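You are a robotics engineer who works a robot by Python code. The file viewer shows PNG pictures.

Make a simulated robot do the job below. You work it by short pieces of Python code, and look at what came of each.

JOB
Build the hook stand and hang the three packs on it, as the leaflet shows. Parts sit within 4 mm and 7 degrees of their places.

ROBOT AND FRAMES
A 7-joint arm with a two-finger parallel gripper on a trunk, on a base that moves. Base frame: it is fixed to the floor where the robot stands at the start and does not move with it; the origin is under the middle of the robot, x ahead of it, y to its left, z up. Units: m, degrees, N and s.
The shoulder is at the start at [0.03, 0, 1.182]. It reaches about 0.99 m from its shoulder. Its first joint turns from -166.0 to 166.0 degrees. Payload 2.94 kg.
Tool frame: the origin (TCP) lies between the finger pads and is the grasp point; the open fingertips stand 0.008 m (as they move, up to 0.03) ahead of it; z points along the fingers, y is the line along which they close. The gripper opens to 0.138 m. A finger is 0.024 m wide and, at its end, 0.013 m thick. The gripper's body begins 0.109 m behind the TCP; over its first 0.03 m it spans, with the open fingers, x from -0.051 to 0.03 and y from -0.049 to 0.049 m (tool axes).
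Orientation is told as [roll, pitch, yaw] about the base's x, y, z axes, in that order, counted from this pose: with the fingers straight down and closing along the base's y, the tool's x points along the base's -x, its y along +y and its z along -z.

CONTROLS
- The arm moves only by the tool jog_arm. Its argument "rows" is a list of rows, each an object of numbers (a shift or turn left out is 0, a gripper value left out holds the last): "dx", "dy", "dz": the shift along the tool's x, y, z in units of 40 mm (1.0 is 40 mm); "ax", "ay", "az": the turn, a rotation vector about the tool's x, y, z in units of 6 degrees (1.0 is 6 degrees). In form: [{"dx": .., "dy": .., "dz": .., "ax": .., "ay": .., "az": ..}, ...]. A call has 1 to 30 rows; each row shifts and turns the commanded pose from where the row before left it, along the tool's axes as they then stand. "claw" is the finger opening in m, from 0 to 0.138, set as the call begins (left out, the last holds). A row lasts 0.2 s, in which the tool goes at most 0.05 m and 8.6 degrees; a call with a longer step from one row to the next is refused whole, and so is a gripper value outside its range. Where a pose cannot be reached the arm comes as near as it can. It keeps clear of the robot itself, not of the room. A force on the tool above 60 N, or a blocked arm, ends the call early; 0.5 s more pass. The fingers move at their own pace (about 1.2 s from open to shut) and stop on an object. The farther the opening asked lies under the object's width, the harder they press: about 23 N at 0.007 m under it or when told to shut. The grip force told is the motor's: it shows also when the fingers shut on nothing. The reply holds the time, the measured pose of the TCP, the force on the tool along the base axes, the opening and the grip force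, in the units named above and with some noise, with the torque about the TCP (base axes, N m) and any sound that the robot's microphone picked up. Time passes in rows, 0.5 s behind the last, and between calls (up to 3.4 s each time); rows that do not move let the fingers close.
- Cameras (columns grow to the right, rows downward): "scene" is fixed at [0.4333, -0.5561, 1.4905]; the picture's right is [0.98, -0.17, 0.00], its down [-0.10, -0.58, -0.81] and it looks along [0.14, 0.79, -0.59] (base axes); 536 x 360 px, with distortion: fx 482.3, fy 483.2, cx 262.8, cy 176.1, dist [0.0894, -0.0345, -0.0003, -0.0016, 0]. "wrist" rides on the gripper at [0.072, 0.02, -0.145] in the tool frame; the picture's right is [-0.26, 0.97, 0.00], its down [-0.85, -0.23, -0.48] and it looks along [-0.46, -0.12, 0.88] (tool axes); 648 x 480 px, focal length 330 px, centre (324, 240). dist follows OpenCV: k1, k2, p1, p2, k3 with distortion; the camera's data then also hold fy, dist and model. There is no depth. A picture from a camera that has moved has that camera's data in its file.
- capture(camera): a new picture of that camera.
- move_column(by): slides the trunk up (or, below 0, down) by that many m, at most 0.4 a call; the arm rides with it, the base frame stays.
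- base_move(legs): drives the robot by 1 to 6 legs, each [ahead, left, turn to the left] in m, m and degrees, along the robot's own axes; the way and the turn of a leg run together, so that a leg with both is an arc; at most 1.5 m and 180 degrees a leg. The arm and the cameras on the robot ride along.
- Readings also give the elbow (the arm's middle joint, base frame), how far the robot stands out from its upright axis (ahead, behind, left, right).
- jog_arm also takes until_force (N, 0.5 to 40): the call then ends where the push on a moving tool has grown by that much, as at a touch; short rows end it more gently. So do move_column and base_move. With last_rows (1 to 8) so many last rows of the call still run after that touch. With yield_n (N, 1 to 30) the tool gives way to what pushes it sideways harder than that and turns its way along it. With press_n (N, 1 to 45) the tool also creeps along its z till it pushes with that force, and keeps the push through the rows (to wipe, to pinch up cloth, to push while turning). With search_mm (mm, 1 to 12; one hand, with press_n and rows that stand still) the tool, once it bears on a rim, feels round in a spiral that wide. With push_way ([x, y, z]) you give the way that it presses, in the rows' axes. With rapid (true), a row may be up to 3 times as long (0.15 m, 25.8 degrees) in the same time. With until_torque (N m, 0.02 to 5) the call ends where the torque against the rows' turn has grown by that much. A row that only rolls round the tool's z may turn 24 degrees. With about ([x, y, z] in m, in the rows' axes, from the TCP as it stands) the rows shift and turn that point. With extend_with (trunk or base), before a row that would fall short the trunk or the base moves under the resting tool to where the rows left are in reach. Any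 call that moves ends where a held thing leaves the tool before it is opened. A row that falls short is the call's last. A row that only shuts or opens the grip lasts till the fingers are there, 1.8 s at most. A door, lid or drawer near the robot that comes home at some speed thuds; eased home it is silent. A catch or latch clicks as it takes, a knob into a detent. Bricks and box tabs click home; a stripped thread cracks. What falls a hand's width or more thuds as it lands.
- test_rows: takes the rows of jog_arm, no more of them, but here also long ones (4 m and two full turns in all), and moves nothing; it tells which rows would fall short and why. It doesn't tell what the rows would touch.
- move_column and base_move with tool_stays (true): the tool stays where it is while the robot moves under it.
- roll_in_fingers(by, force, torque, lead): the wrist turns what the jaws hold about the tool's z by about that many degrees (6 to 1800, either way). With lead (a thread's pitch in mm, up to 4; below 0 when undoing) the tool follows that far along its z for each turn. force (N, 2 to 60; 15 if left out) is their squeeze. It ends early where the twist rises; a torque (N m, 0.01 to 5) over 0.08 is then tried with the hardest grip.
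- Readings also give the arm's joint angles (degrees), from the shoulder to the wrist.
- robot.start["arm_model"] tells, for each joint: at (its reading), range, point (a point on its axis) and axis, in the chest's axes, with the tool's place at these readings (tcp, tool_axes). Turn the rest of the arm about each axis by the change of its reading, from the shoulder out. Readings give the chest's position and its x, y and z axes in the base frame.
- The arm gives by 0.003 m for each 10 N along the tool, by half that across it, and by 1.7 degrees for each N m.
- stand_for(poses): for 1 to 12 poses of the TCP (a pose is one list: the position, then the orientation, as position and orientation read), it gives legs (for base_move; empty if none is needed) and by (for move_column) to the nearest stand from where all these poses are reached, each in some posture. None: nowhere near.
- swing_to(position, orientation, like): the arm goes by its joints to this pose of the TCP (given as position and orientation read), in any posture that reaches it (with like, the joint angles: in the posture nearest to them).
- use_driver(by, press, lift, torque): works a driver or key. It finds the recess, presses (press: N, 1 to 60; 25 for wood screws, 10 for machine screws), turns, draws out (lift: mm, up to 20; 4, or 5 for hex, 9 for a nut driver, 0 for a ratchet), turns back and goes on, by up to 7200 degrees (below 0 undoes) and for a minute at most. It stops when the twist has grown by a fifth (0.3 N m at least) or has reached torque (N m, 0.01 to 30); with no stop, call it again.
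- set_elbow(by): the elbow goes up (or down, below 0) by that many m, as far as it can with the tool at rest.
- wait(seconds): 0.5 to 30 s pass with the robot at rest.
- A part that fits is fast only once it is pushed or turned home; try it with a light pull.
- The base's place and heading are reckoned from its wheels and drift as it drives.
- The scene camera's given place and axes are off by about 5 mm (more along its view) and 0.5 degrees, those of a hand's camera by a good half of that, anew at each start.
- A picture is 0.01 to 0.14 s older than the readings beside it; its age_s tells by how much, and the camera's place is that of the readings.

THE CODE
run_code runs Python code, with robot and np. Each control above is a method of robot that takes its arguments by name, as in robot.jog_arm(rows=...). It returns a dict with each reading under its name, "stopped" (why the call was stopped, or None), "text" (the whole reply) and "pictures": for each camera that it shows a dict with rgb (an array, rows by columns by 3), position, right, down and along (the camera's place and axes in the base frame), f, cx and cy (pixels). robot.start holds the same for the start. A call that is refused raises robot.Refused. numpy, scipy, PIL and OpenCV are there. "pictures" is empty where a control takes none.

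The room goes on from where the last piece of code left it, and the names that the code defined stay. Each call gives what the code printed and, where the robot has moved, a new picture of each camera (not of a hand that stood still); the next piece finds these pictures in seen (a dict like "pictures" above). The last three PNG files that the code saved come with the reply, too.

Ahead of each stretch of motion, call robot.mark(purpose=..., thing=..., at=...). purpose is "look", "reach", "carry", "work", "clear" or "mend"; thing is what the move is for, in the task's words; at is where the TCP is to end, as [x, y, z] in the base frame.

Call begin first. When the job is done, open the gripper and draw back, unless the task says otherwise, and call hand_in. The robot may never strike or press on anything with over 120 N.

Request:
begin()

```text
The code runs in /workdir/runs/start0.
time_s: 0.0
position: [0.4314, 0.0292, 1.1486]
orientation: [0.0, 0.0, 0.0]
force: [-0.5, 0.0, -1.0]
torque: [0.04, 0.0, 0.01]
grip_width: 0.1379
gripper_force: 0.1
joint angles: [16.6, 6.4, 22.5, 109.2, -2.7, 64.9, 6.9]
elbow: [0.1009, -0.007, 1.5363]
trunk travel left (down, up): [-0.402, 0.052]
robot x, y, heading: [0.004, 0.0023, 0.2]
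stands out: [0.482, 0.283, 0.283, 0.283]
chest position: [-0.0006, 0.0002, 1.1814]
chest axes: [[1.0, 0.0, 0.0], [0.0, 1.0, 0.0], [0.0, 0.0, 1.0]]
at 0 s; pictures: scene, wrist
```

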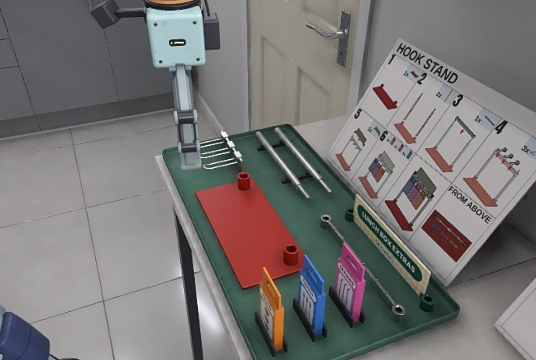

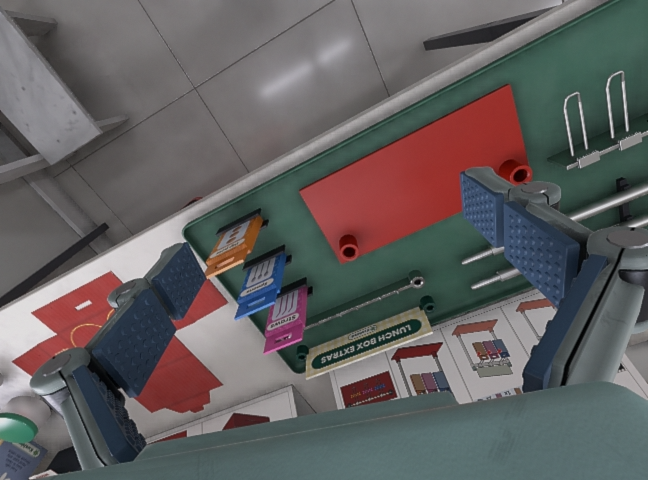

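```python
from PIL import Image
import cv2, json
print(robot.start.keys())
for k,v in robot.start.items():
    if k not in ('pictures',): print(k, v)
P=robot.start['pictures']
for c in P:
    print(c,{k:v for k,v in P[c].items() if k!='rgb'})
def crop(rgb,box,s,name):
    im=Image.fromarray(np.asarray(rgb).astype(np.uint8)).crop(box)
    im=im.resize((int(im.width*s),int(im.height*s)),Image.LANCZOS); im.save(name)
crop(P['scene']['rgb'],(320,30,536,290),4.5,'a.png')
crop(P['scene']['rgb'],(150,110,470,360),3.5,'b.png')
crop(P['wrist']['rgb'],(180,40,648,420),2.5,'c.png')
```

```text
dict_keys(['stopped', 'text', 'time_s', 'position', 'orientation', 'force', 'torque', 'grip_width', 'gripper_force', 'joint angles', 'elbow', 'trunk travel left (down, up)', 'robot x, y, heading', 'stands out', 'chest position', 'chest axes', 'pictures', 'arm_model'])
stopped None
text time_s: 0.0
position: [0.4314, 0.0292, 1.1486]
orientation: [0.0, 0.0, 0.0]
force: [-0.5, 0.0, -1.0]
torque: [0.04, 0.0, 0.01]
grip_width: 0.1379
gripper_force: 0.1
joint angles: [16.6, 6.4, 22.5, 109.2, -2.7, 64.9, 6.9]
elbow: [0.1009, -0.007, 1.5363]
trunk travel left (down, up): [-0.402, 0.052]
robot x, y, heading: [0.004, 0.0023, 0.2]
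stands out: [0.482, 0.283, 0.283, 0.283]
chest position: [-0.0006, 0.0002, 1.1814]
chest axes: [[1.0, 0.0, 0.0], [0.0, 1.0, 0.0], [0.0, 0.0, 1.0]]
time_s 0.0
position [0.4314, 0.0292, 1.1486]
orientation [0.0, 0.0, 0.0]
force [-0.5, 0.0, -1.0]
torque [0.04, 0.0, 0.01]
grip_width 0.1379
gripper_force 0.1
joint angles [16.6, 6.4, 22.5, 109.2, -2.7, 64.9, 6.9]
elbow [0.1009, -0.007, 1.5363]
trunk travel left (down, up) [-0.402, 0.052]
robot x, y, heading [0.004, 0.0023, 0.2]
stands out [0.482, 0.283, 0.283, 0.283]
chest position [-0.0006, 0.0002, 1.1814]
chest axes [[1.0, 0.0, 0.0], [0.0, 1.0, 0.0], [0.0, 0.0, 1.0]]
arm_model {'at': [16.6, 6.37, 22.51, 109.2, -2.69, 64.94, 6.92], 'range': [[-164.0, 164.0], [-84.0, 118.0], [-147.0, 147.0], [2.0, 147.0], [-164.0, 164.0], [-115.0, 115.0], [-172.0, 172.0]], 'point': [[0.03, 0.0, -0.14], [0.03, 0.0, 0.0], [0.0415, -0.0034, 0.1073], [0.1021, -0.0078, 0.3543], [0.2174, 0.0046, 0.3378], [0.4314, 0.0305, 0.237], [0.4314, 0.0305, 0.167]], 'axis': [[0.0, 0.0, -1.0], [0.2856, 0.9583, 0.0], [0.1063, -0.0317, 0.9938], [-0.1007, 0.994, 0.0424], [0.8993, 0.1092, -0.4235], [-0.1206, 0.9927, -0.0001], [0.0, -0.0001, -1.0]], 'slides': [False, False, False, False, False, False, False], 'tcp': [0.4314, 0.0305, -0.035], 'tool_axes': [[-1.0, 0.0, 0.0], [0.0, 1.0, -0.0001], [0.0, -0.0001, -1.0]]}
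scene {'position': array([ 0.4333, -0.5561,  1.4905]), 'right': array([ 0.9846, -0.1748,  0.    ]), 'down': array([-0.1037, -0.5838, -0.8053]), 'along': array([ 0.1408,  0.7929, -0.5929]), 'f': 482.3, 'cx': 262.8, 'cy': 176.1, 'fy': 483.2, 'dist': array([ 0.0894, -0.0345, -0.0003, -0.0016,  0.    ]), 'model': 'radial', 'age_s': 0.099}
wrist {'position': array([0.3604, 0.0493, 1.2923]), 'right': array([ 2.618e-01,  9.652e-01, -2.000e-04]), 'down': array([ 0.8489, -0.2302,  0.4759]), 'along': array([ 0.4593, -0.1247, -0.8795]), 'f': 330.1, 'cx': 324.0, 'cy': 240.0, 'age_s': 0.026}
at 0 s; pictures: a.png, b.png, c.png
```

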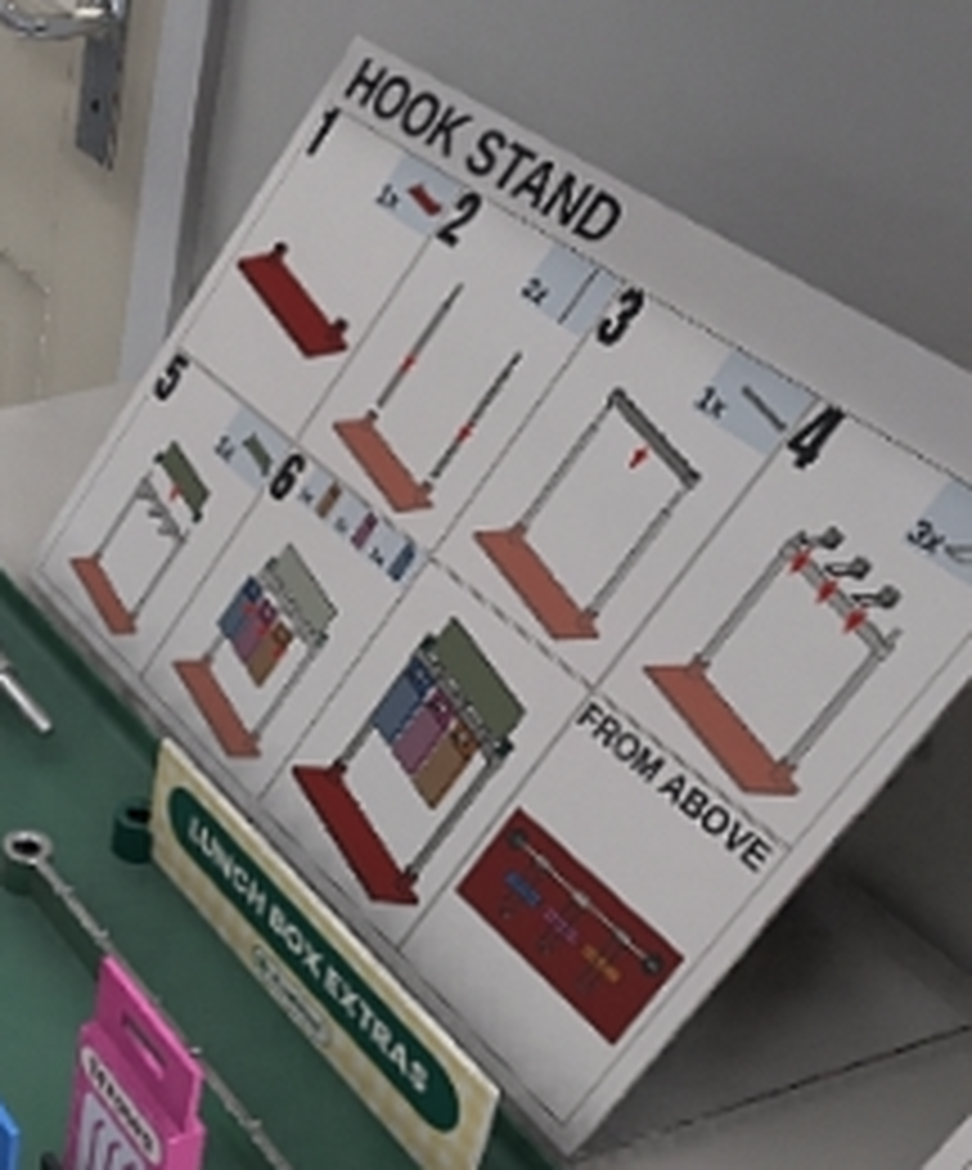

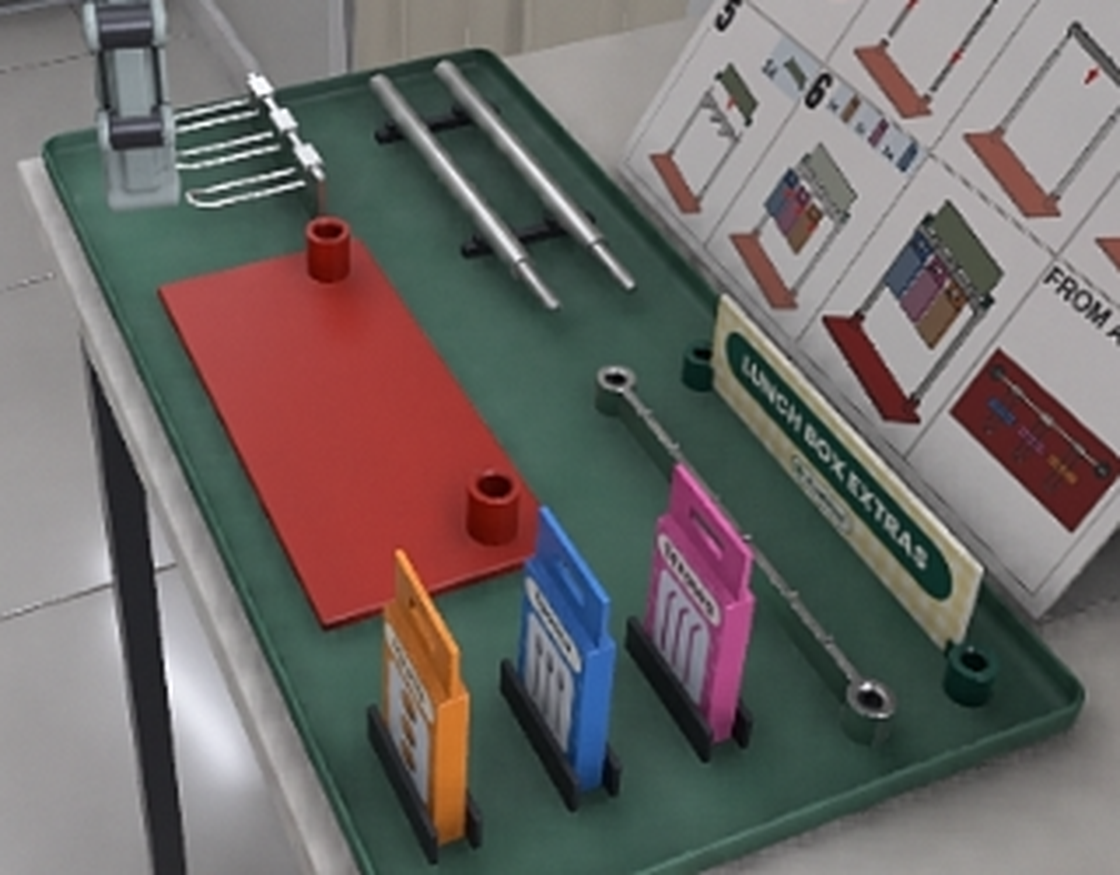

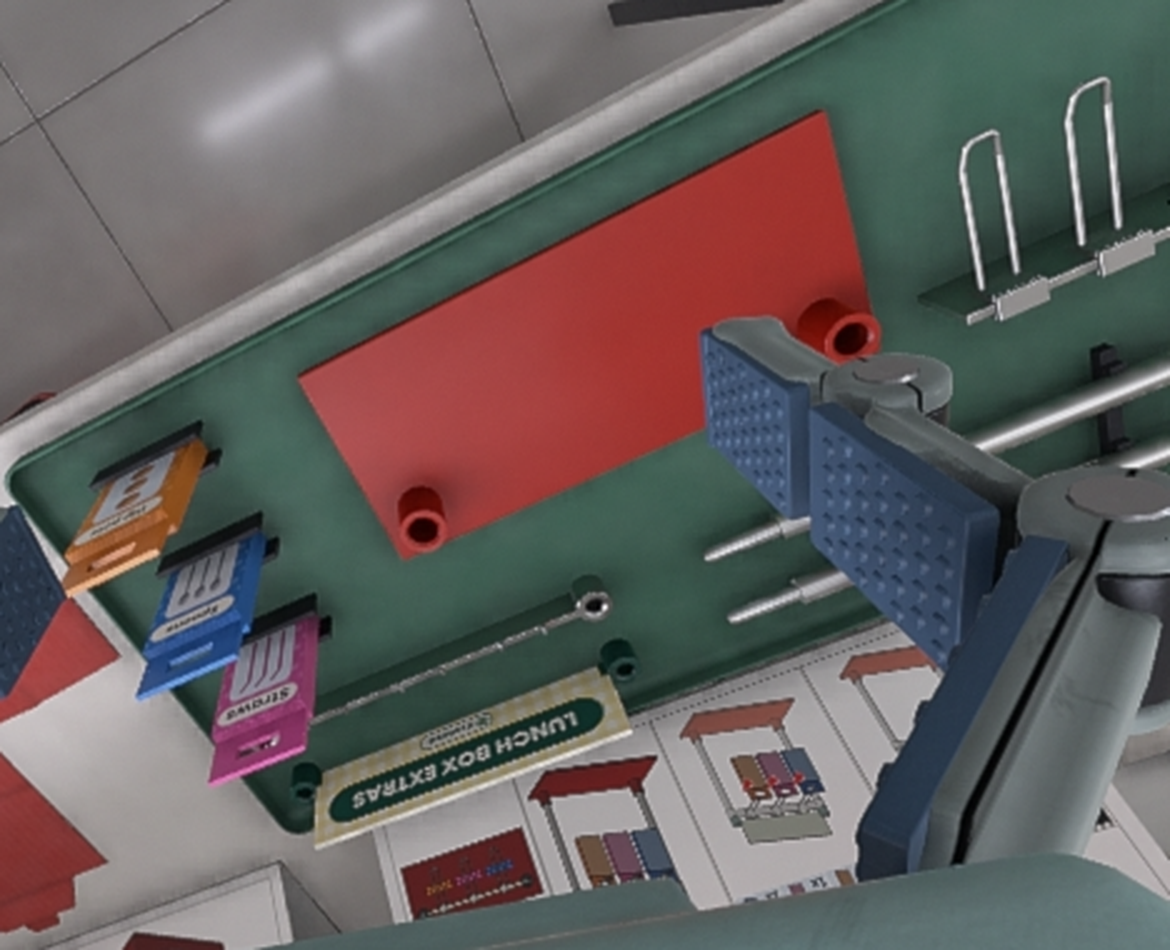

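```python
from scipy.spatial.transform import Rotation as Rot
from scipy.optimize import least_squares
np.set_printoptions(precision=4,suppress=True,linewidth=160)
def avgcap(cam,n=8):
    acc=None
    for i in range(n):
        p=robot.capture(camera=cam)['pictures'][cam]
        acc=p['rgb'].astype(float) if acc is None else acc+p['rgb']
    p=dict(p); p['rgb']=np.clip(acc/n+0.5,0,255).astype(np.uint8); return p
def Kd(c):
    K=np.array([[c['f'],0,c['cx']],[0,c.get('fy',c['f']),c['cy']],[0,0,1.]])
    d=np.array(c.get('dist',np.zeros(5)),float); return K,d
def Rc(c): return np.array([c['right'],c['down'],c['along']])
def ray(c,uv):
    K,d=Kd(c)
    x=cv2.undistortPoints(np.array([[uv]],float),K,d)[0,0]
    v=Rc(c).T@np.array([x[0],x[1],1.]); return np.array(c['position']),v/np.linalg.norm(v)
def proj(c,X):
    K,d=Kd(c); X=np.atleast_2d(X).astype(float)
    Y=(X-np.array(c['position']))@Rc(c).T
    return cv2.projectPoints(Y,np.zeros(3),np.zeros(3),K,d)[0][:,0]
def onz(c,uv,z):
    o,v=ray(c,uv); return o+v*(z-o[2])/v[2]
def tri(obs):
    A=np.zeros((3,3));b=np.zeros(3)
    for c,uv in obs:
        o,v=ray(c,uv); M=np.eye(3)-np.outer(v,v); A+=M;b+=M@o
    X=np.linalg.solve(A,b)
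    return X,[np.round(proj(c,X)[0]-uv,1).tolist() for c,uv in obs]
from PIL import ImageDraw
def zoom(c,box,s,name,pts=None,step=10,gain=1.0):
    rgb=c['rgb'] if isinstance(c,dict) else c
    im=Image.fromarray(np.clip(np.asarray(rgb)*gain,0,255).astype(np.uint8)).crop(box)
    im=im.resize((int(im.width*s),int(im.height*s)),Image.BICUBIC)
    d=ImageDraw.Draw(im)
    for u in range((box[0]//step+1)*step,box[2],step):
        x=(u-box[0]+0.5)*s; d.line([(x,0),(x,7)],fill=(255,255,0)); d.text((x-8,8),str(u),fill=(255,255,0))
    for v in range((box[1]//step+1)*step,box[3],step):
        y=(v-box[1]+0.5)*s; d.line([(0,y),(7,y)],fill=(255,255,0)); d.text((9,y-5),str(v),fill=(255,255,0))
    for u in range((box[0]//step+1)*step,box[2],step):
        for v in range((box[1]//step+1)*step,box[3],step):
            x=(u-box[0]+0.5)*s;y=(v-box[1]+0.5)*s; d.point([(x,y),(x+1,y),(x,y+1),(x-1,y),(x,y-1)],fill=(255,255,0))
    if pts is not None:
        for u,v in pts:
            x=(u-box[0]+0.5)*s;y=(v-box[1]+0.5)*s; d.ellipse([x-2,y-2,x+2,y+2],outline=(0,255,255))
    im.save(name); return im
S0=avgcap('scene',12); W0=avgcap('wrist',12)
print(W0['position'])
zoom(S0,(180,120,340,240),7,'a.png')
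zoom(S0,(230,200,450,360),5.5,'b.png')
zoom(W0,(440,50,648,300),4.5,'c.png')
```

```text
[0.3604 0.0493 1.2923]
at 0 s; pictures: a.png, b.png, c.png
```

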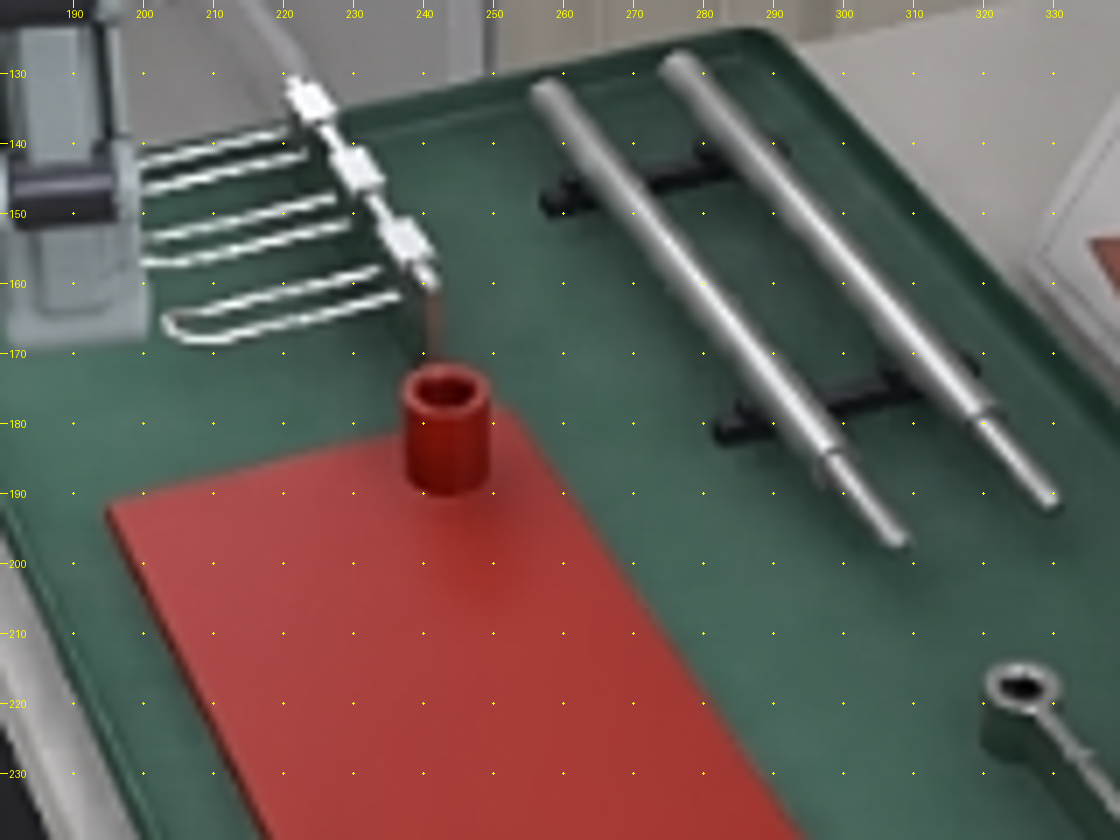

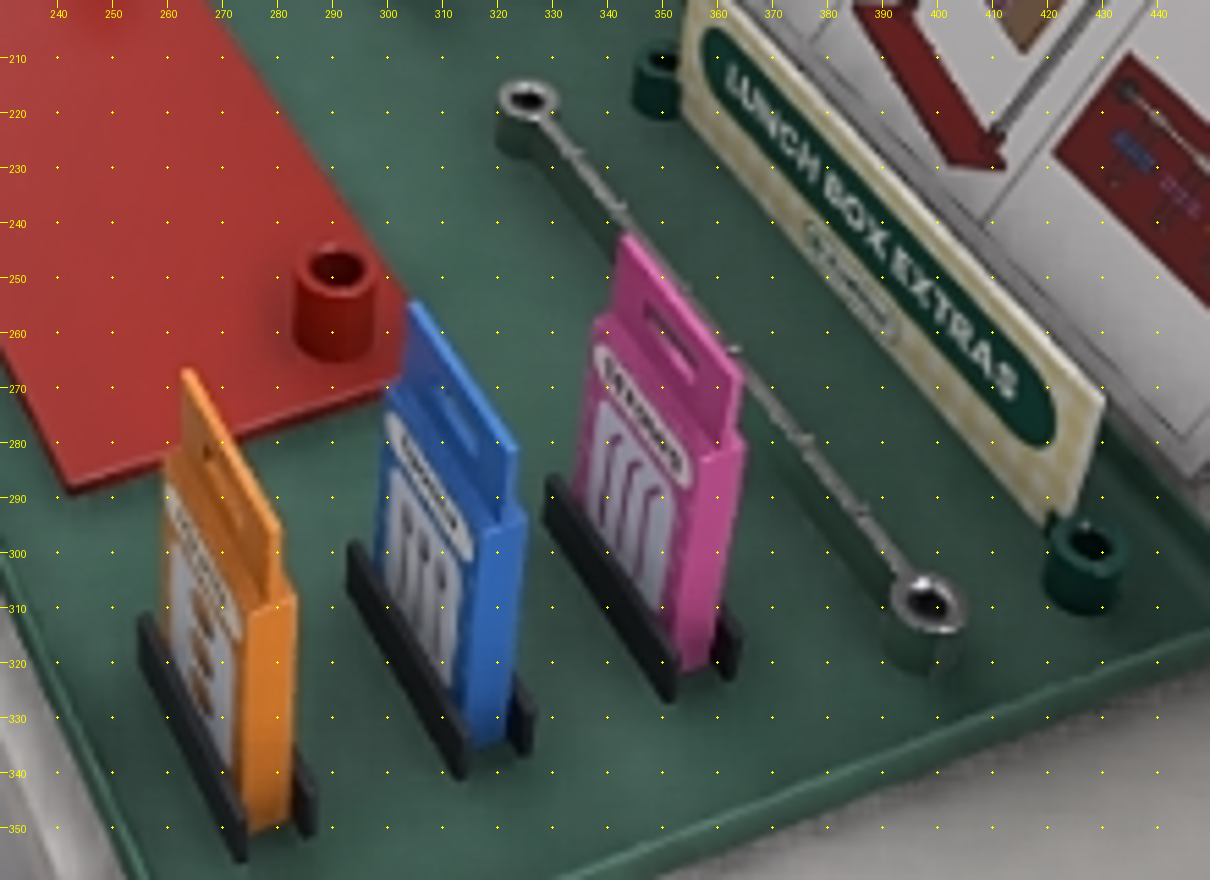

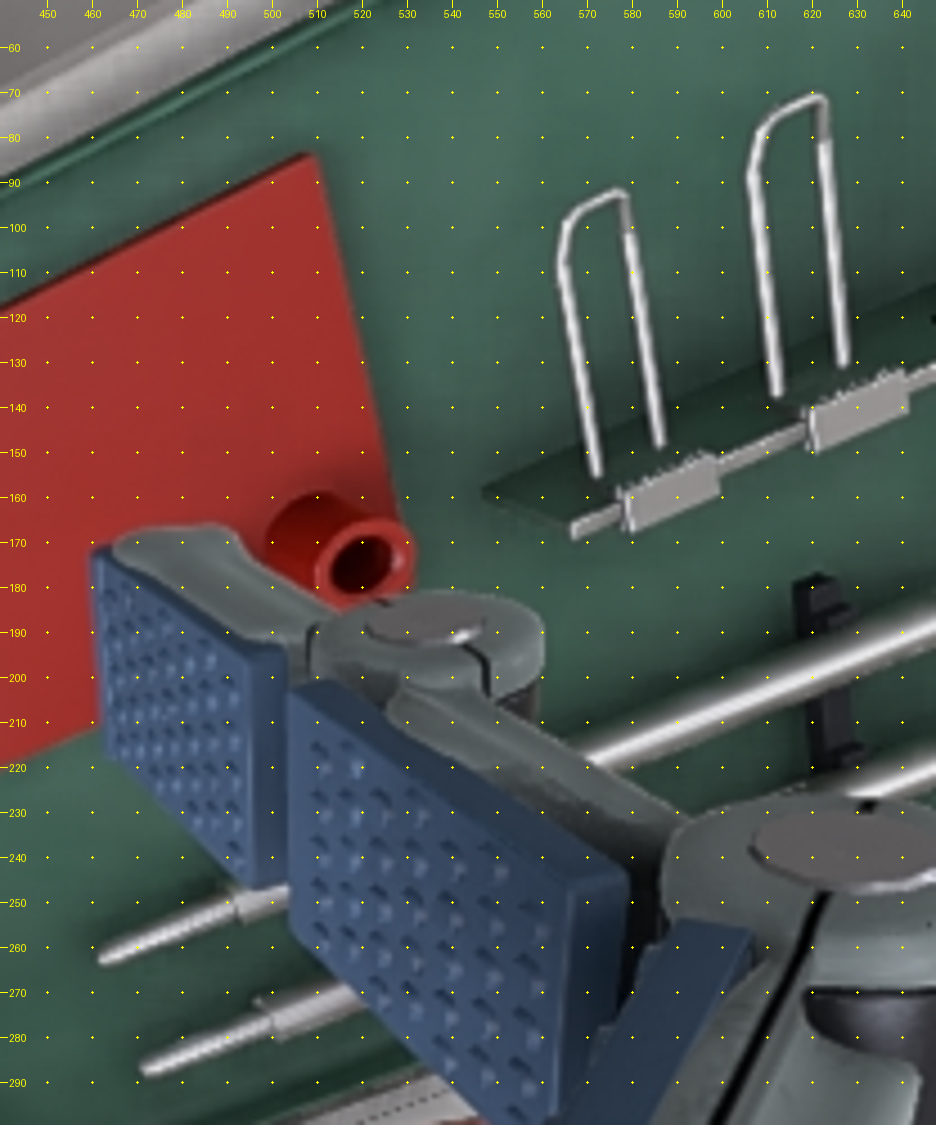

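```python
zoom(W0,(280,170,450,390),5.5,'a.png')
zoom(W0,(190,190,330,370),6.5,'b.png')
zoom(W0,(320,290,560,420),5,'c.png')
```

```text
at 0 s; pictures: a.png, b.png, c.png
```

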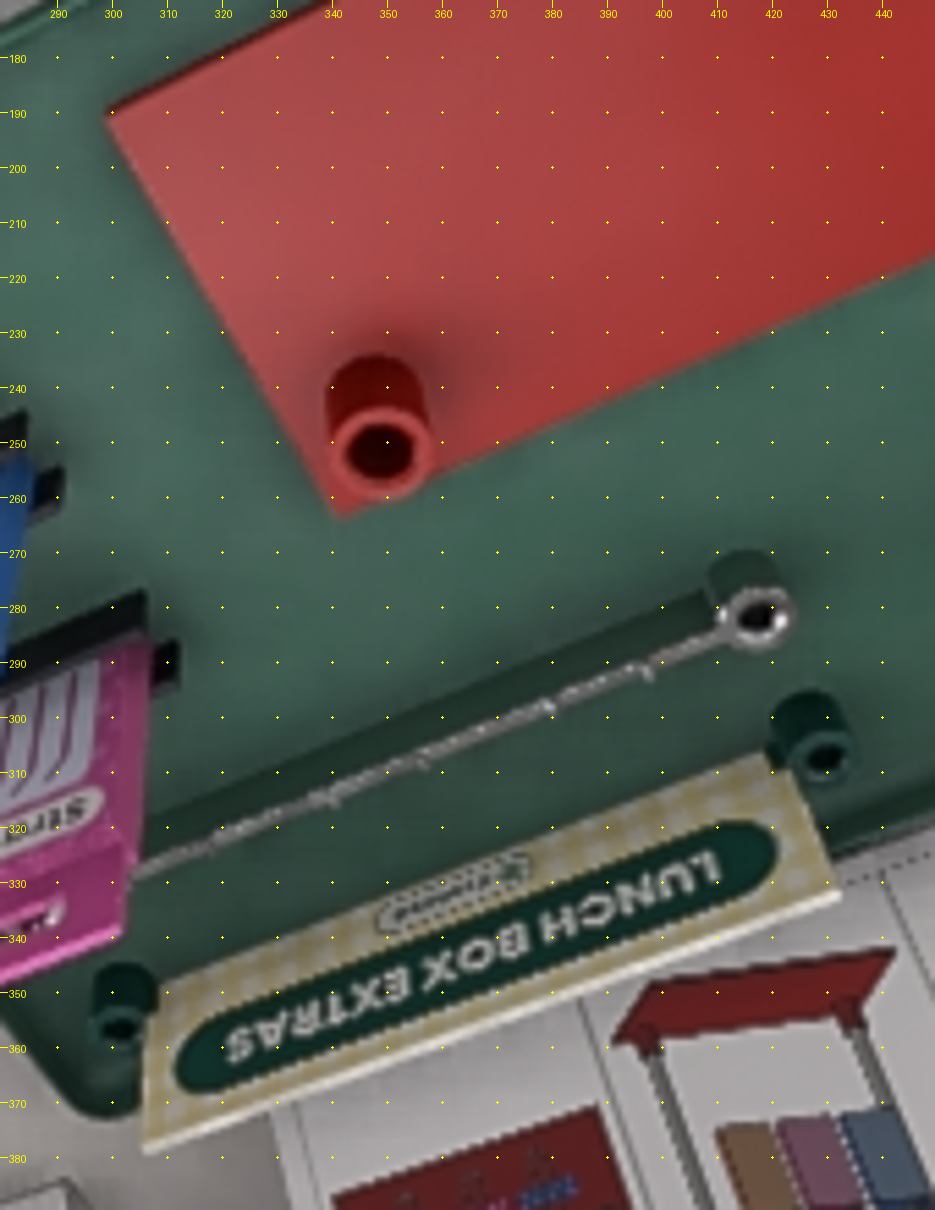

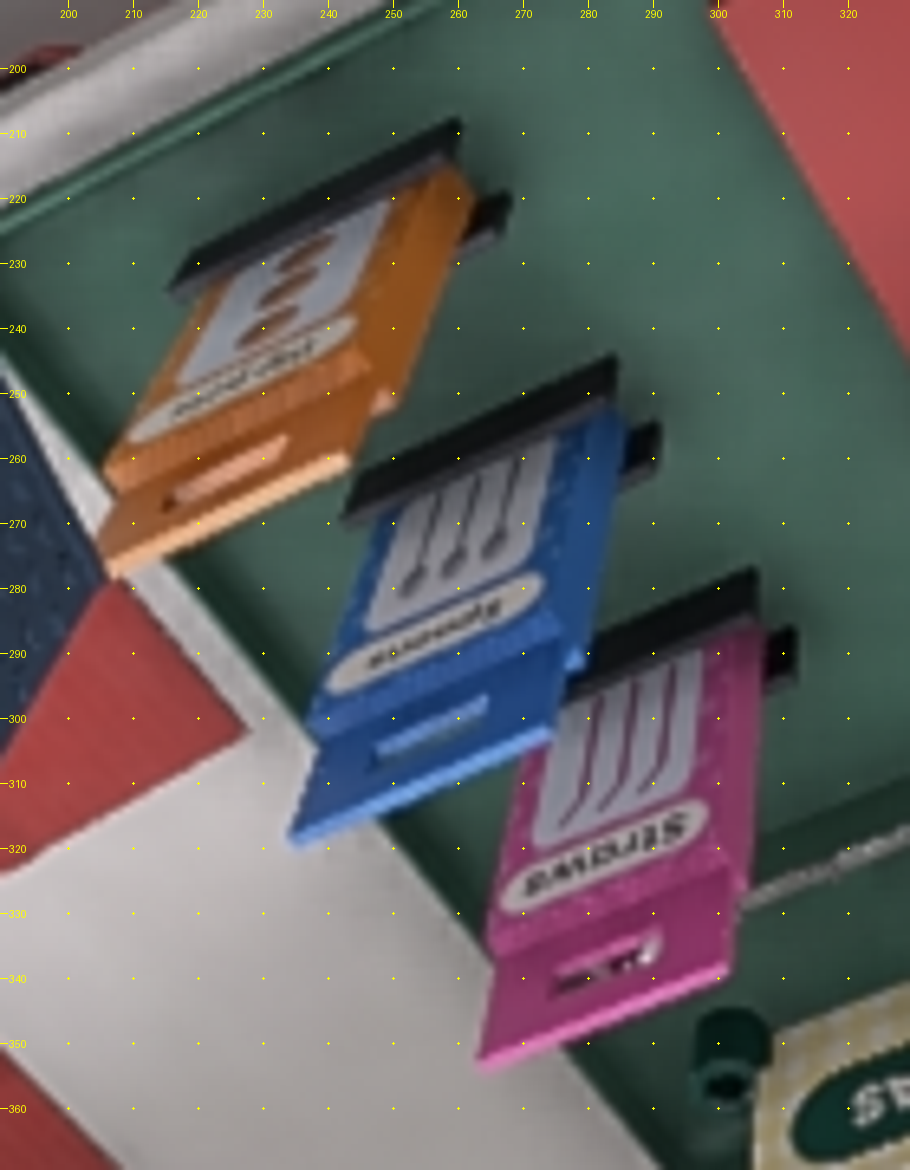

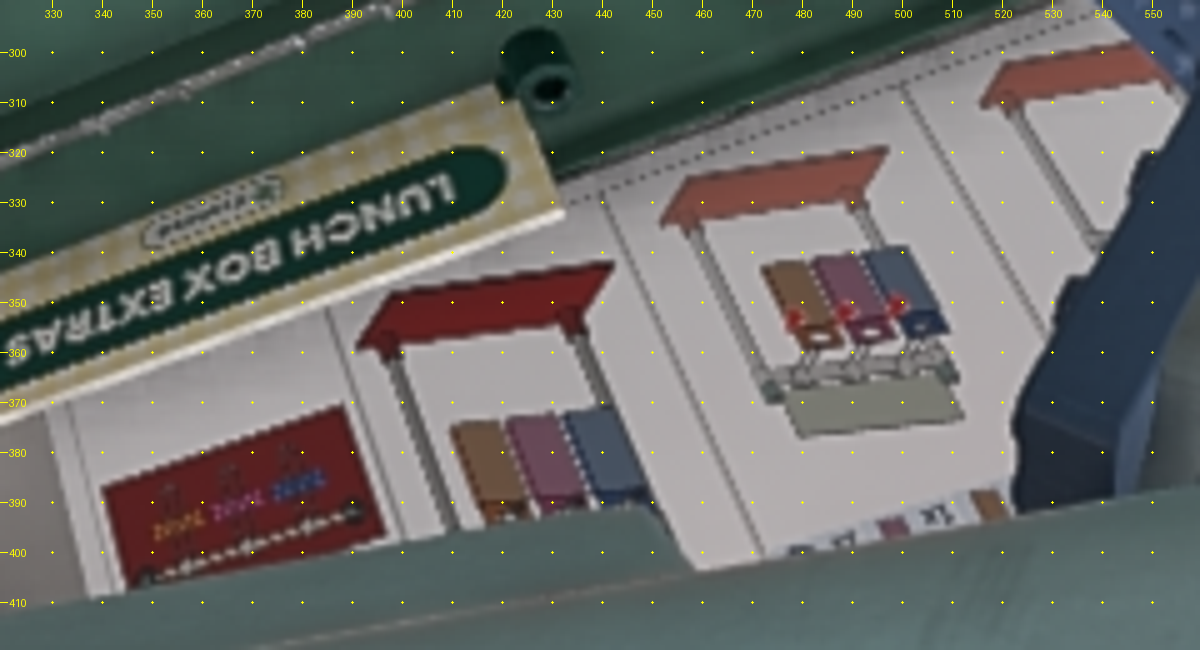

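```python
M0={
'sockL':((243.2,175.3),(520,174.8)),
'sockR':((290.5,248.5),(348.8,251.7)),
'plNL':((194.8,191.8),(509.5,84)),
'plNR':((242.3,287.8),(299,191.3)),
'barL':((325.4,217.7),(417,281.7)),
'hdrR':((427.8,298.3),(301.3,356.3)),
'hdrL':((350.3,210.3),(429.3,307.2)),
'hdrTR':((430.3,272),(305.8,378.5)),
'tip1':((308,197),(462,263)),
'tip2':((330,191.3),(471.3,287.5)),
'orTL':((263.3,267),(243,260)),
'orTR':((279.8,295),(206,277.5)),
'blTL':((304.8,254.7),(274.5,302)),
'blTR':((322.5,280.5),(234.3,318.7)),
'pkTL':((343.3,242.7),(301.5,338.5)),
'pkTR':((363.5,268),(263,353)),
'hk1':((237.3,154),(588.7,158.5)),
'hk2':((230.3,143.8),(630.5,140.3)),
'hk1tip':((203.8,166),(572,94)),
'rackend':((241,160.5),(567,167.5)),
}
for k,(a,b) in M0.items():
    X,r=tri([(S0,a),(W0,b)]); print(k,X,r)
```

```text
sockL [0.537  0.2465 0.9001] [[1.2, -1.1], [-1.4, -2.3]]
sockR [0.587  0.0211 0.9014] [[1.7, -1.4], [-1.3, -2.4]]
plNL [0.4358 0.2509 0.8666] [[1.7, -0.8], [-1.1, -3.1]]
plNR [ 0.4966 -0.024   0.8705] [[1.8, -1.0], [-1.1, -2.2]]
barL [0.6745 0.1066 0.8845] [[1.3, -1.5], [-1.4, -2.2]]
hdrR [ 0.7775 -0.106   0.8866] [[1.5, -1.7], [-0.9, -1.9]]
hdrL [0.7274 0.1185 0.8855] [[1.3, -1.6], [-1.4, -2.2]]
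hdrTR [ 0.7767 -0.0953  0.9346] [[1.5, -1.8], [-1.0, -2.1]]
tip1 [0.658  0.1738 0.8844] [[1.4, -1.6], [-1.7, -2.5]]
tip2 [0.7066 0.1843 0.8842] [[1.2, -1.6], [-1.7, -2.3]]
orTL [ 0.5198 -0.0877  0.9824] [[1.8, -1.2], [-1.3, -2.4]]
orTR [ 0.5327 -0.1385  0.9797] [[1.6, -1.0], [-1.1, -1.9]]
blTL [ 0.5838 -0.0737  0.9821] [[1.8, -1.5], [-1.3, -2.5]]
blTR [ 0.5942 -0.128   0.9848] [[1.5, -1.3], [-1.0, -1.9]]
pkTL [ 0.6466 -0.0597  0.9831] [[1.8, -1.9], [-1.4, -2.8]]
pkTR [ 0.6576 -0.1147  0.9844] [[1.6, -1.6], [-1.1, -2.2]]
hk1 [0.5351 0.3211 0.9048] [[1.3, -1.2], [-2.0, -2.6]]
hk2 [0.5251 0.3643 0.9053] [[1.2, -1.3], [-2.2, -2.7]]
hk1tip [0.4601 0.3057 0.8917] [[1.4, -0.9], [-1.3, -2.8]]
rackend [0.5404 0.2986 0.9025] [[1.4, -1.4], [-2.1, -2.9]]
at 0 s; pictures: none, as the robot has not moved
```

```python
r=robot.capture(camera='wrist'); print(r['text']); print(r.keys())
for uv in [(257.5,133),(276,129),(297.5,184),(320,178.7),(308,197),(330,191.3)]:
    print(uv,onz(S0,uv,0.882))
# leaflet rectification (homography on undistorted picture)
K,d=Kd(S0)
und=cv2.undistort(S0['rgb'],K,d)
zoom(S0,(320,30,536,295),4.5,'a.png')
def top(c,z,x0,x1,y0,y1,res,name):
    xs=np.arange(x1,x0,-res);ys=np.arange(y1,y0,-res)
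    X,Y=np.meshgrid(xs,ys,indexing='ij')
    uv=proj(c,np.c_[X.ravel(),Y.ravel(),np.full(X.size,z)]).reshape(*X.shape,2).astype(np.float32)
    Image.fromarray(cv2.remap(c['rgb'],uv[...,0],uv[...,1],cv2.INTER_CUBIC)).save(name)
top(S0,0.866,0.35,1.0,-0.25,0.6,0.0008,'b.png')
```

```text
taken
dict_keys(['stopped', 'text', 'taken', 'pictures'])
(257.5, 133) [0.5959 0.4327 0.882 ]
(276, 129) [0.6436 0.4433 0.882 ]
(297.5, 184) [0.6441 0.2178 0.882 ]
(320, 178.7) [0.6951 0.2275 0.882 ]
(308, 197) [0.6549 0.1722 0.882 ]
(330, 191.3) [0.7036 0.1824 0.882 ]
at 0 s; pictures: a.png, b.png
```

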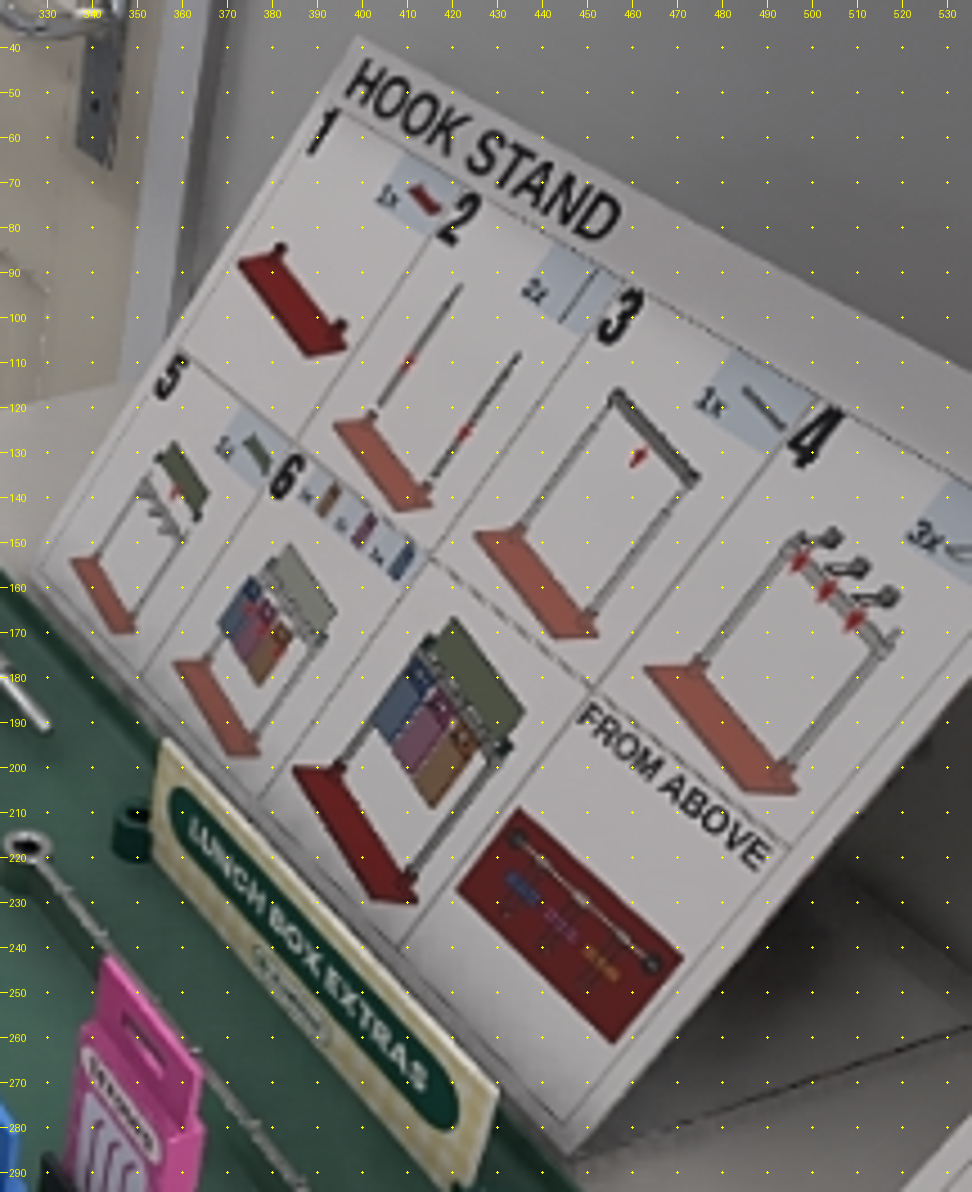

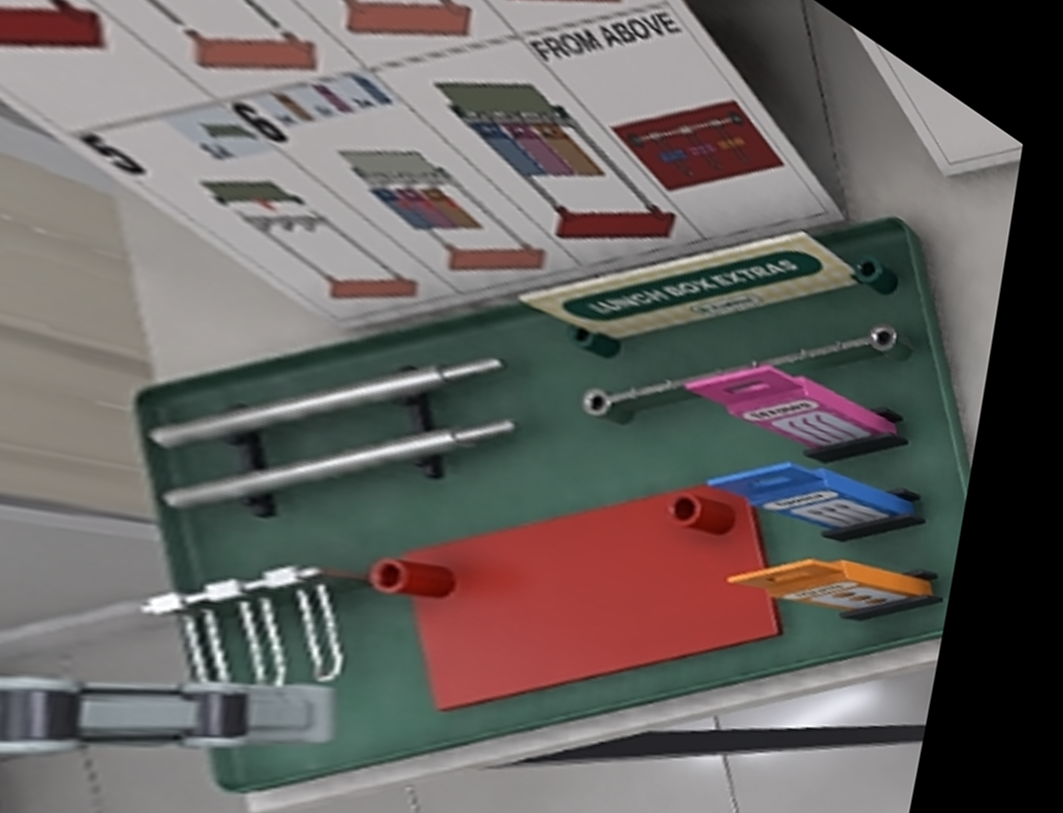

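```python
g={(0,0):(393,53),(0,1):(361,109),(0,2):(331,156),(1,1):(385,129),(1,2):(351,179),(2,1):(415,153.5),(2,2):(377,207),(2,0):(457,92),(3,1):(451,182),(3,2):(407.5,240),(3,0):(500,118),(4,1):(495,217.5),(4,2):(445,280)}
src=np.array(list(g.values()),float); dst=np.array([(30+k[0]*330,100+k[1]*430) for k in g],float)
H,_=cv2.findHomography(src,dst)
Image.fromarray(cv2.warpPerspective(S0['rgb'],H,(1400,1000),flags=cv2.INTER_CUBIC)).save('a.png')
import inspect
print([m for m in dir(robot) if not m.startswith('_')])
```

```text
['Refused', 'start']
at 0 s; pictures: a.png
```

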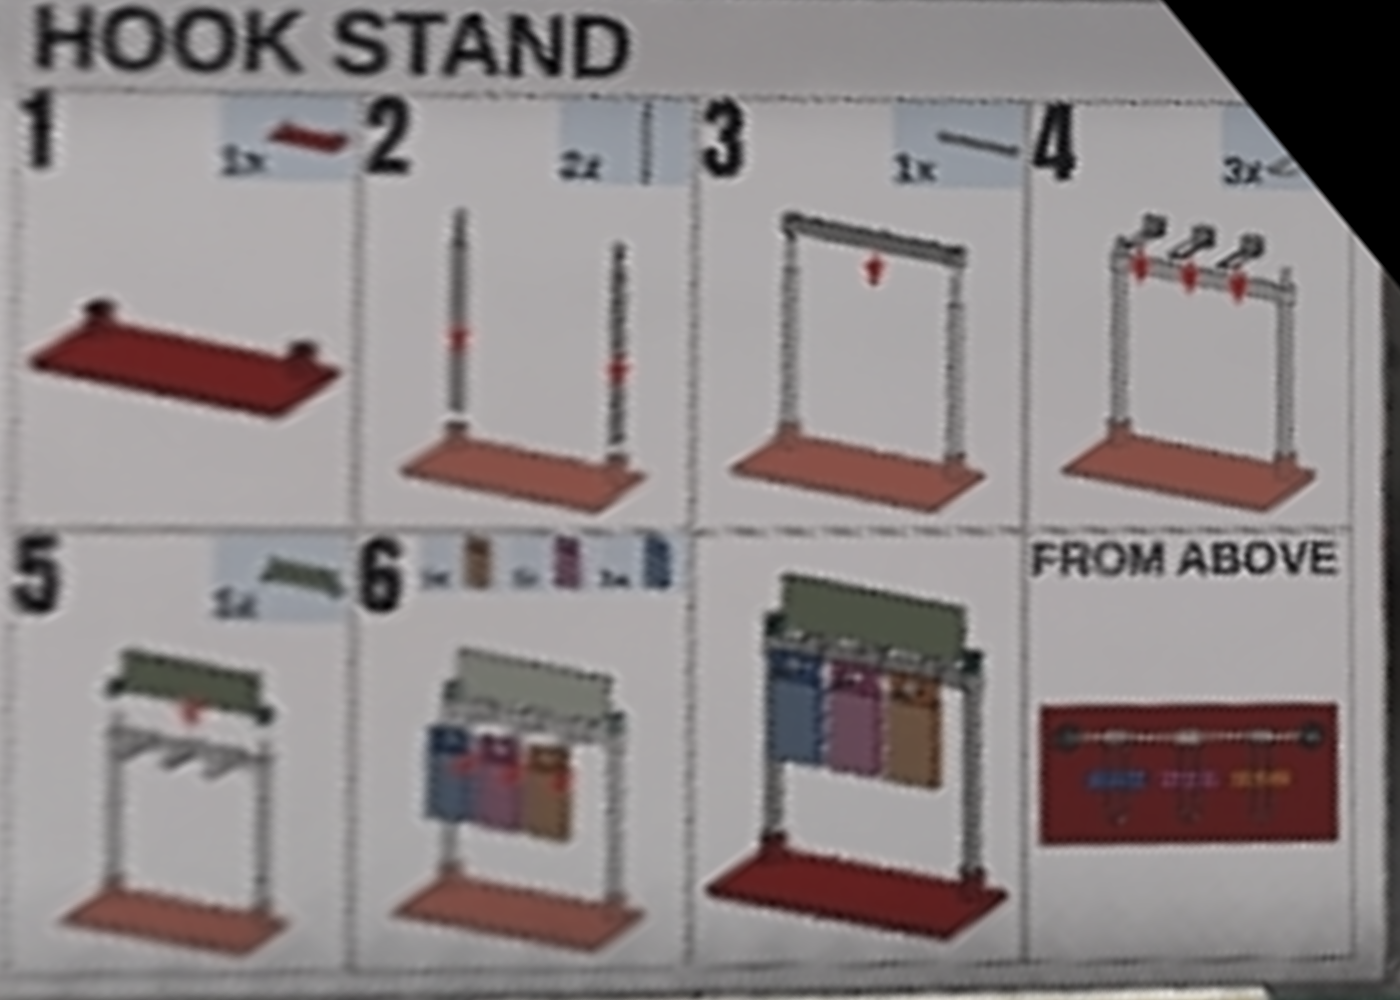

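```python
R0=np.diag([-1.,1,-1])
def rpy2R(o): return Rot.from_euler('xyz',o,degrees=True).as_matrix()@R0
def R2rpy(R): return Rot.from_matrix(R@R0.T).as_euler('xyz',degrees=True)
Z=np.array([0,0,1.])
def uv_(th): t=np.radians(th); return np.array([np.cos(t),np.sin(t),0]),np.array([-np.sin(t),np.cos(t),0])
U,V=uv_(12.5)
def Rxz(x,z):
    z=np.array(z,float);z/=np.linalg.norm(z);x=np.array(x,float);x=x-z*(x@z);x/=np.linalg.norm(x);return np.c_[x,np.cross(z,x),z]
AM=robot.start['arm_model']
def fk(q,chest=np.array([0,0,1.1814])):
    R=np.eye(3);t=np.zeros(3);pts=[]
    for i in range(7):
        p=np.array(AM['point'][i]);a=np.array(AM['axis'][i]);a=a/np.linalg.norm(a)
        pts.append(R@p+t+chest)
        Ri=Rot.from_rotvec(a*np.radians(q[i]-AM['at'][i])).as_matrix()
        t=t+R@(p-Ri@p);R=R@Ri
    return R@np.array(AM['tcp'])+t+chest,R@np.array(AM['tool_axes']).T,pts
for j4 in (2,10,20,30,40):
    q=list(AM['at']);q[3]=j4;_,_,pts=fk(q);print(j4,np.linalg.norm(pts[5]-pts[1]))
Rpick=Rxz(V+Z,V-Z); Rplace=Rxz(V-Z,-V-Z)
RdA=Rxz(V,-Z); RdB=Rxz(-V,-Z)
poses={'p1':([0.627,0.305,0.897],Rpick),'p2':([0.676,0.316,0.897],Rpick),'p2pre':([0.686,0.27,0.96],Rpick),'sR':([0.585,0.035,1.04],Rplace),'sL':([0.535,0.26,1.04],Rplace),
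'bar':([0.70,-0.006,0.90],RdA),'hdr':([0.752,0.006,0.945],RdA),'hdrup':([0.74,0.006,1.0],RdA),'hdrpl':([0.562,0.134,1.23],RdA),'barpl':([0.562,0.134,1.18],RdA)}
for k,(p,R) in poses.items():
    r=robot.stand_for(poses=[list(p)+list(R2rpy(R))]); print(k,R2rpy(R),r['text'].replace('\n',' | '), np.linalg.norm(np.array(p)-0.272*R[:,2]-[0.03,0,1.182]))
print(robot.stand_for(poses=[list(p)+list(R2rpy(R)) for p,R in poses.values()])['text'])
```

```text
2 0.7111020892858454
10 0.7132780136676944
20 0.7111125027657368
30 0.7035360723093075
40 0.690606418831625
p1 [  0.   45.  -77.5] legs: [[0.075, 0.075, 0.0]] | by: 0.0 0.6558776194739664
p2 [  0.   45.  -77.5] legs: [[0.15, 0.0, 0.0]] | by: 0.0 0.7055933787264014
p2pre [  0.   45.  -77.5] legs: [[0.15, 0.0, 0.0]] | by: 0.0 0.7030837474831276
sR [ -0.  -45.  -77.5] legs: [] | by: 0.0 0.5618825236814412
sL [ -0.  -45.  -77.5] legs: [[0.075, 0.075, 0.0]] | by: 0.0 0.6463343654198948
bar [  0.    0.  -77.5] legs: [[0.15, 0.0, 0.0]] | by: 0.0 0.6701014848513618
hdr [  0.    0.  -77.5] legs: [[0.15, 0.0, 0.0]] | by: 0.0 0.7228727412207491
hdrup [  0.    0.  -77.5] legs: [[0.15, 0.0, 0.0]] | by: 0.0 0.7157066438143495
hdrpl [  0.    0.  -77.5] legs: [[0.075, 0.0, 0.0]] | by: 0.0 0.6351220355175847
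barpl [  0.    0.  -77.5] legs: [[0.075, 0.0, 0.0]] | by: 0.0 0.6114572756947129
legs: [[0.15, 0.0, 0.0]]
by: 0.0
at 0 s; pictures: scene, wrist
```

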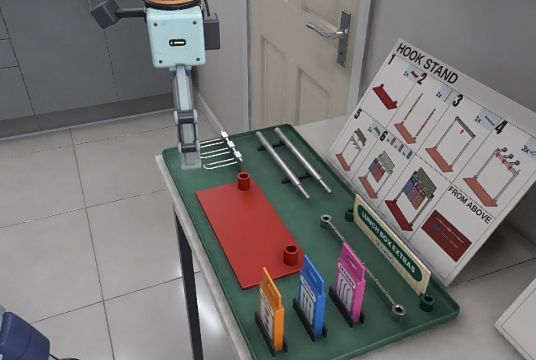

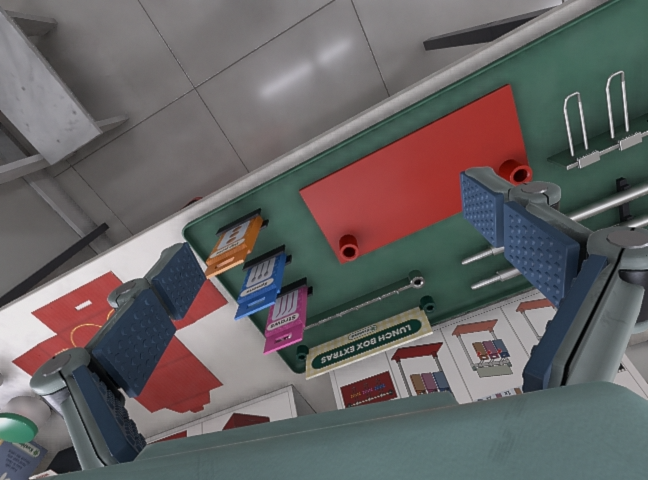

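```python
print('leg foot',onz(W0,(426,45),0),'red thing',onz(W0,(192,199),0),'other leg',onz(W0,(104,227),0),'chair',onz(W0,(124,120),0))
print('edge',onz(W0,(300,151),0.86),onz(W0,(500,48),0.86),onz(S0,(156,157),0.86),onz(S0,(239,358),0.86))
print('robot base seen',onz(S0,(48,340),0.3),onz(S0,(48,340),0.6),onz(S0,(48,340),0.86))
zoom(S0,(0,250,160,360),6,'a.png',gain=1.5)
```

```text
leg foot [0.4035 0.3939 0.    ] red thing [ 0.7035 -0.6145  0.    ] other leg [ 0.7221 -1.0427  0.    ] chair [ 0.3507 -0.7192  0.    ]
edge [ 0.4511 -0.0077  0.86  ] [0.3997 0.2451 0.86  ] [0.3525 0.4037 0.86  ] [ 0.4717 -0.1434  0.86  ]
robot base seen [-0.0113  0.3795  0.3   ] [0.1008 0.1437 0.6   ] [ 0.1978 -0.0606  0.86  ]
at 0 s; pictures: a.png
```

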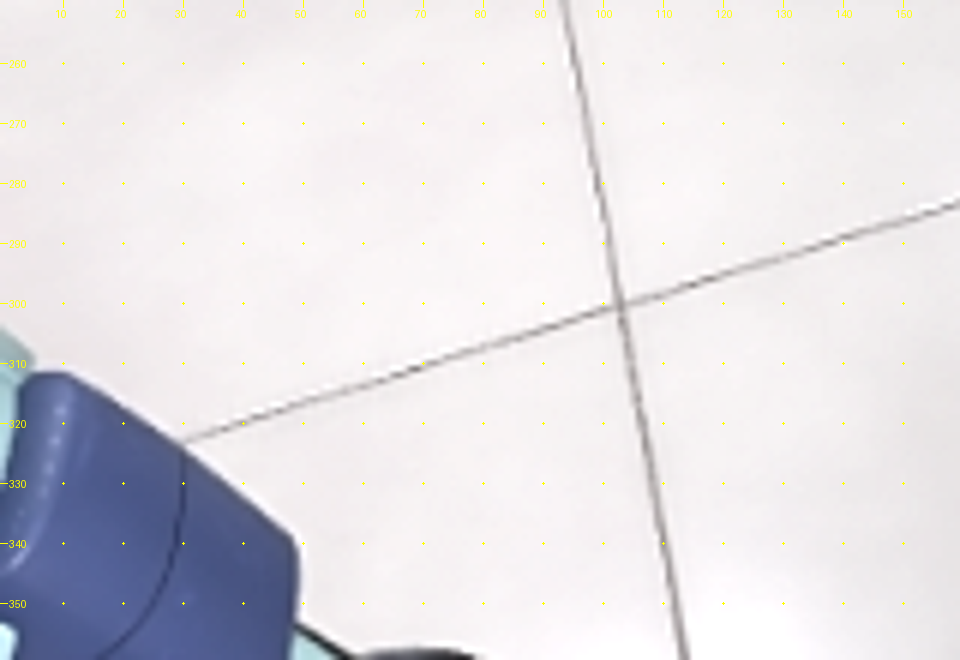

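```python
ST={}
LOG=[]
def upd(r,show=True):
    ST['r']=r; ST['p']=np.array(r['position']); ST['R']=rpy2R(r['orientation']); ST['q']=r['joint angles']; LOG.append({k:v for k,v in r.items() if k!='pictures'})
    if show:
        skip=('elbow','trunk','robot x','stands','chest axes')
        print(' | '.join(l for l in r['text'].split('\n') if not l.startswith(skip)), '| STOPPED:' , r['stopped'])
    return r
robot.mark(purpose='reach',thing='first post',at=[0.581,0.029,1.149])
r=upd(robot.base_move(legs=[[0.15,0,0]])); print(r['text'])
W1=avgcap('wrist',8); S1=avgcap('scene',8)
print(W1['position'], ST['R'].T@(W1['position']-ST['p']))
```

```text
time_s: 1.6 | position: [0.5821, 0.0293, 1.147] | orientation: [0.0, 0.0, 0.0] | force: [-0.1, -0.3, -0.2] | torque: [-0.01, 0.0, 0.04] | grip_width: 0.1379 | gripper_force: 0.1 | joint angles: [16.6, 6.4, 22.5, 109.2, -2.7, 64.9, 6.9] | chest position: [0.1499, -0.0019, 1.1812] | STOPPED: None
time_s: 1.6
position: [0.5821, 0.0293, 1.147]
orientation: [0.0, 0.0, 0.0]
force: [-0.1, -0.3, -0.2]
torque: [-0.01, 0.0, 0.04]
grip_width: 0.1379
gripper_force: 0.1
joint angles: [16.6, 6.4, 22.5, 109.2, -2.7, 64.9, 6.9]
elbow: [0.2528, -0.0077, 1.5336]
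trunk travel left (down, up): [-0.402, 0.052]
robot x, y, heading: [0.1517, -0.0026, 0.2]
stands out: [0.483, 0.283, 0.283, 0.283]
chest position: [0.1499, -0.0019, 1.1812]
chest axes: [[1.0, -0.0003, -0.0003], [0.0003, 1.0, 0.0], [0.0003, 0.0, 1.0]]
[0.5092 0.0476 1.2919] [ 0.0729  0.0183 -0.1449]
at 2 s; pictures: scene, wrist
```

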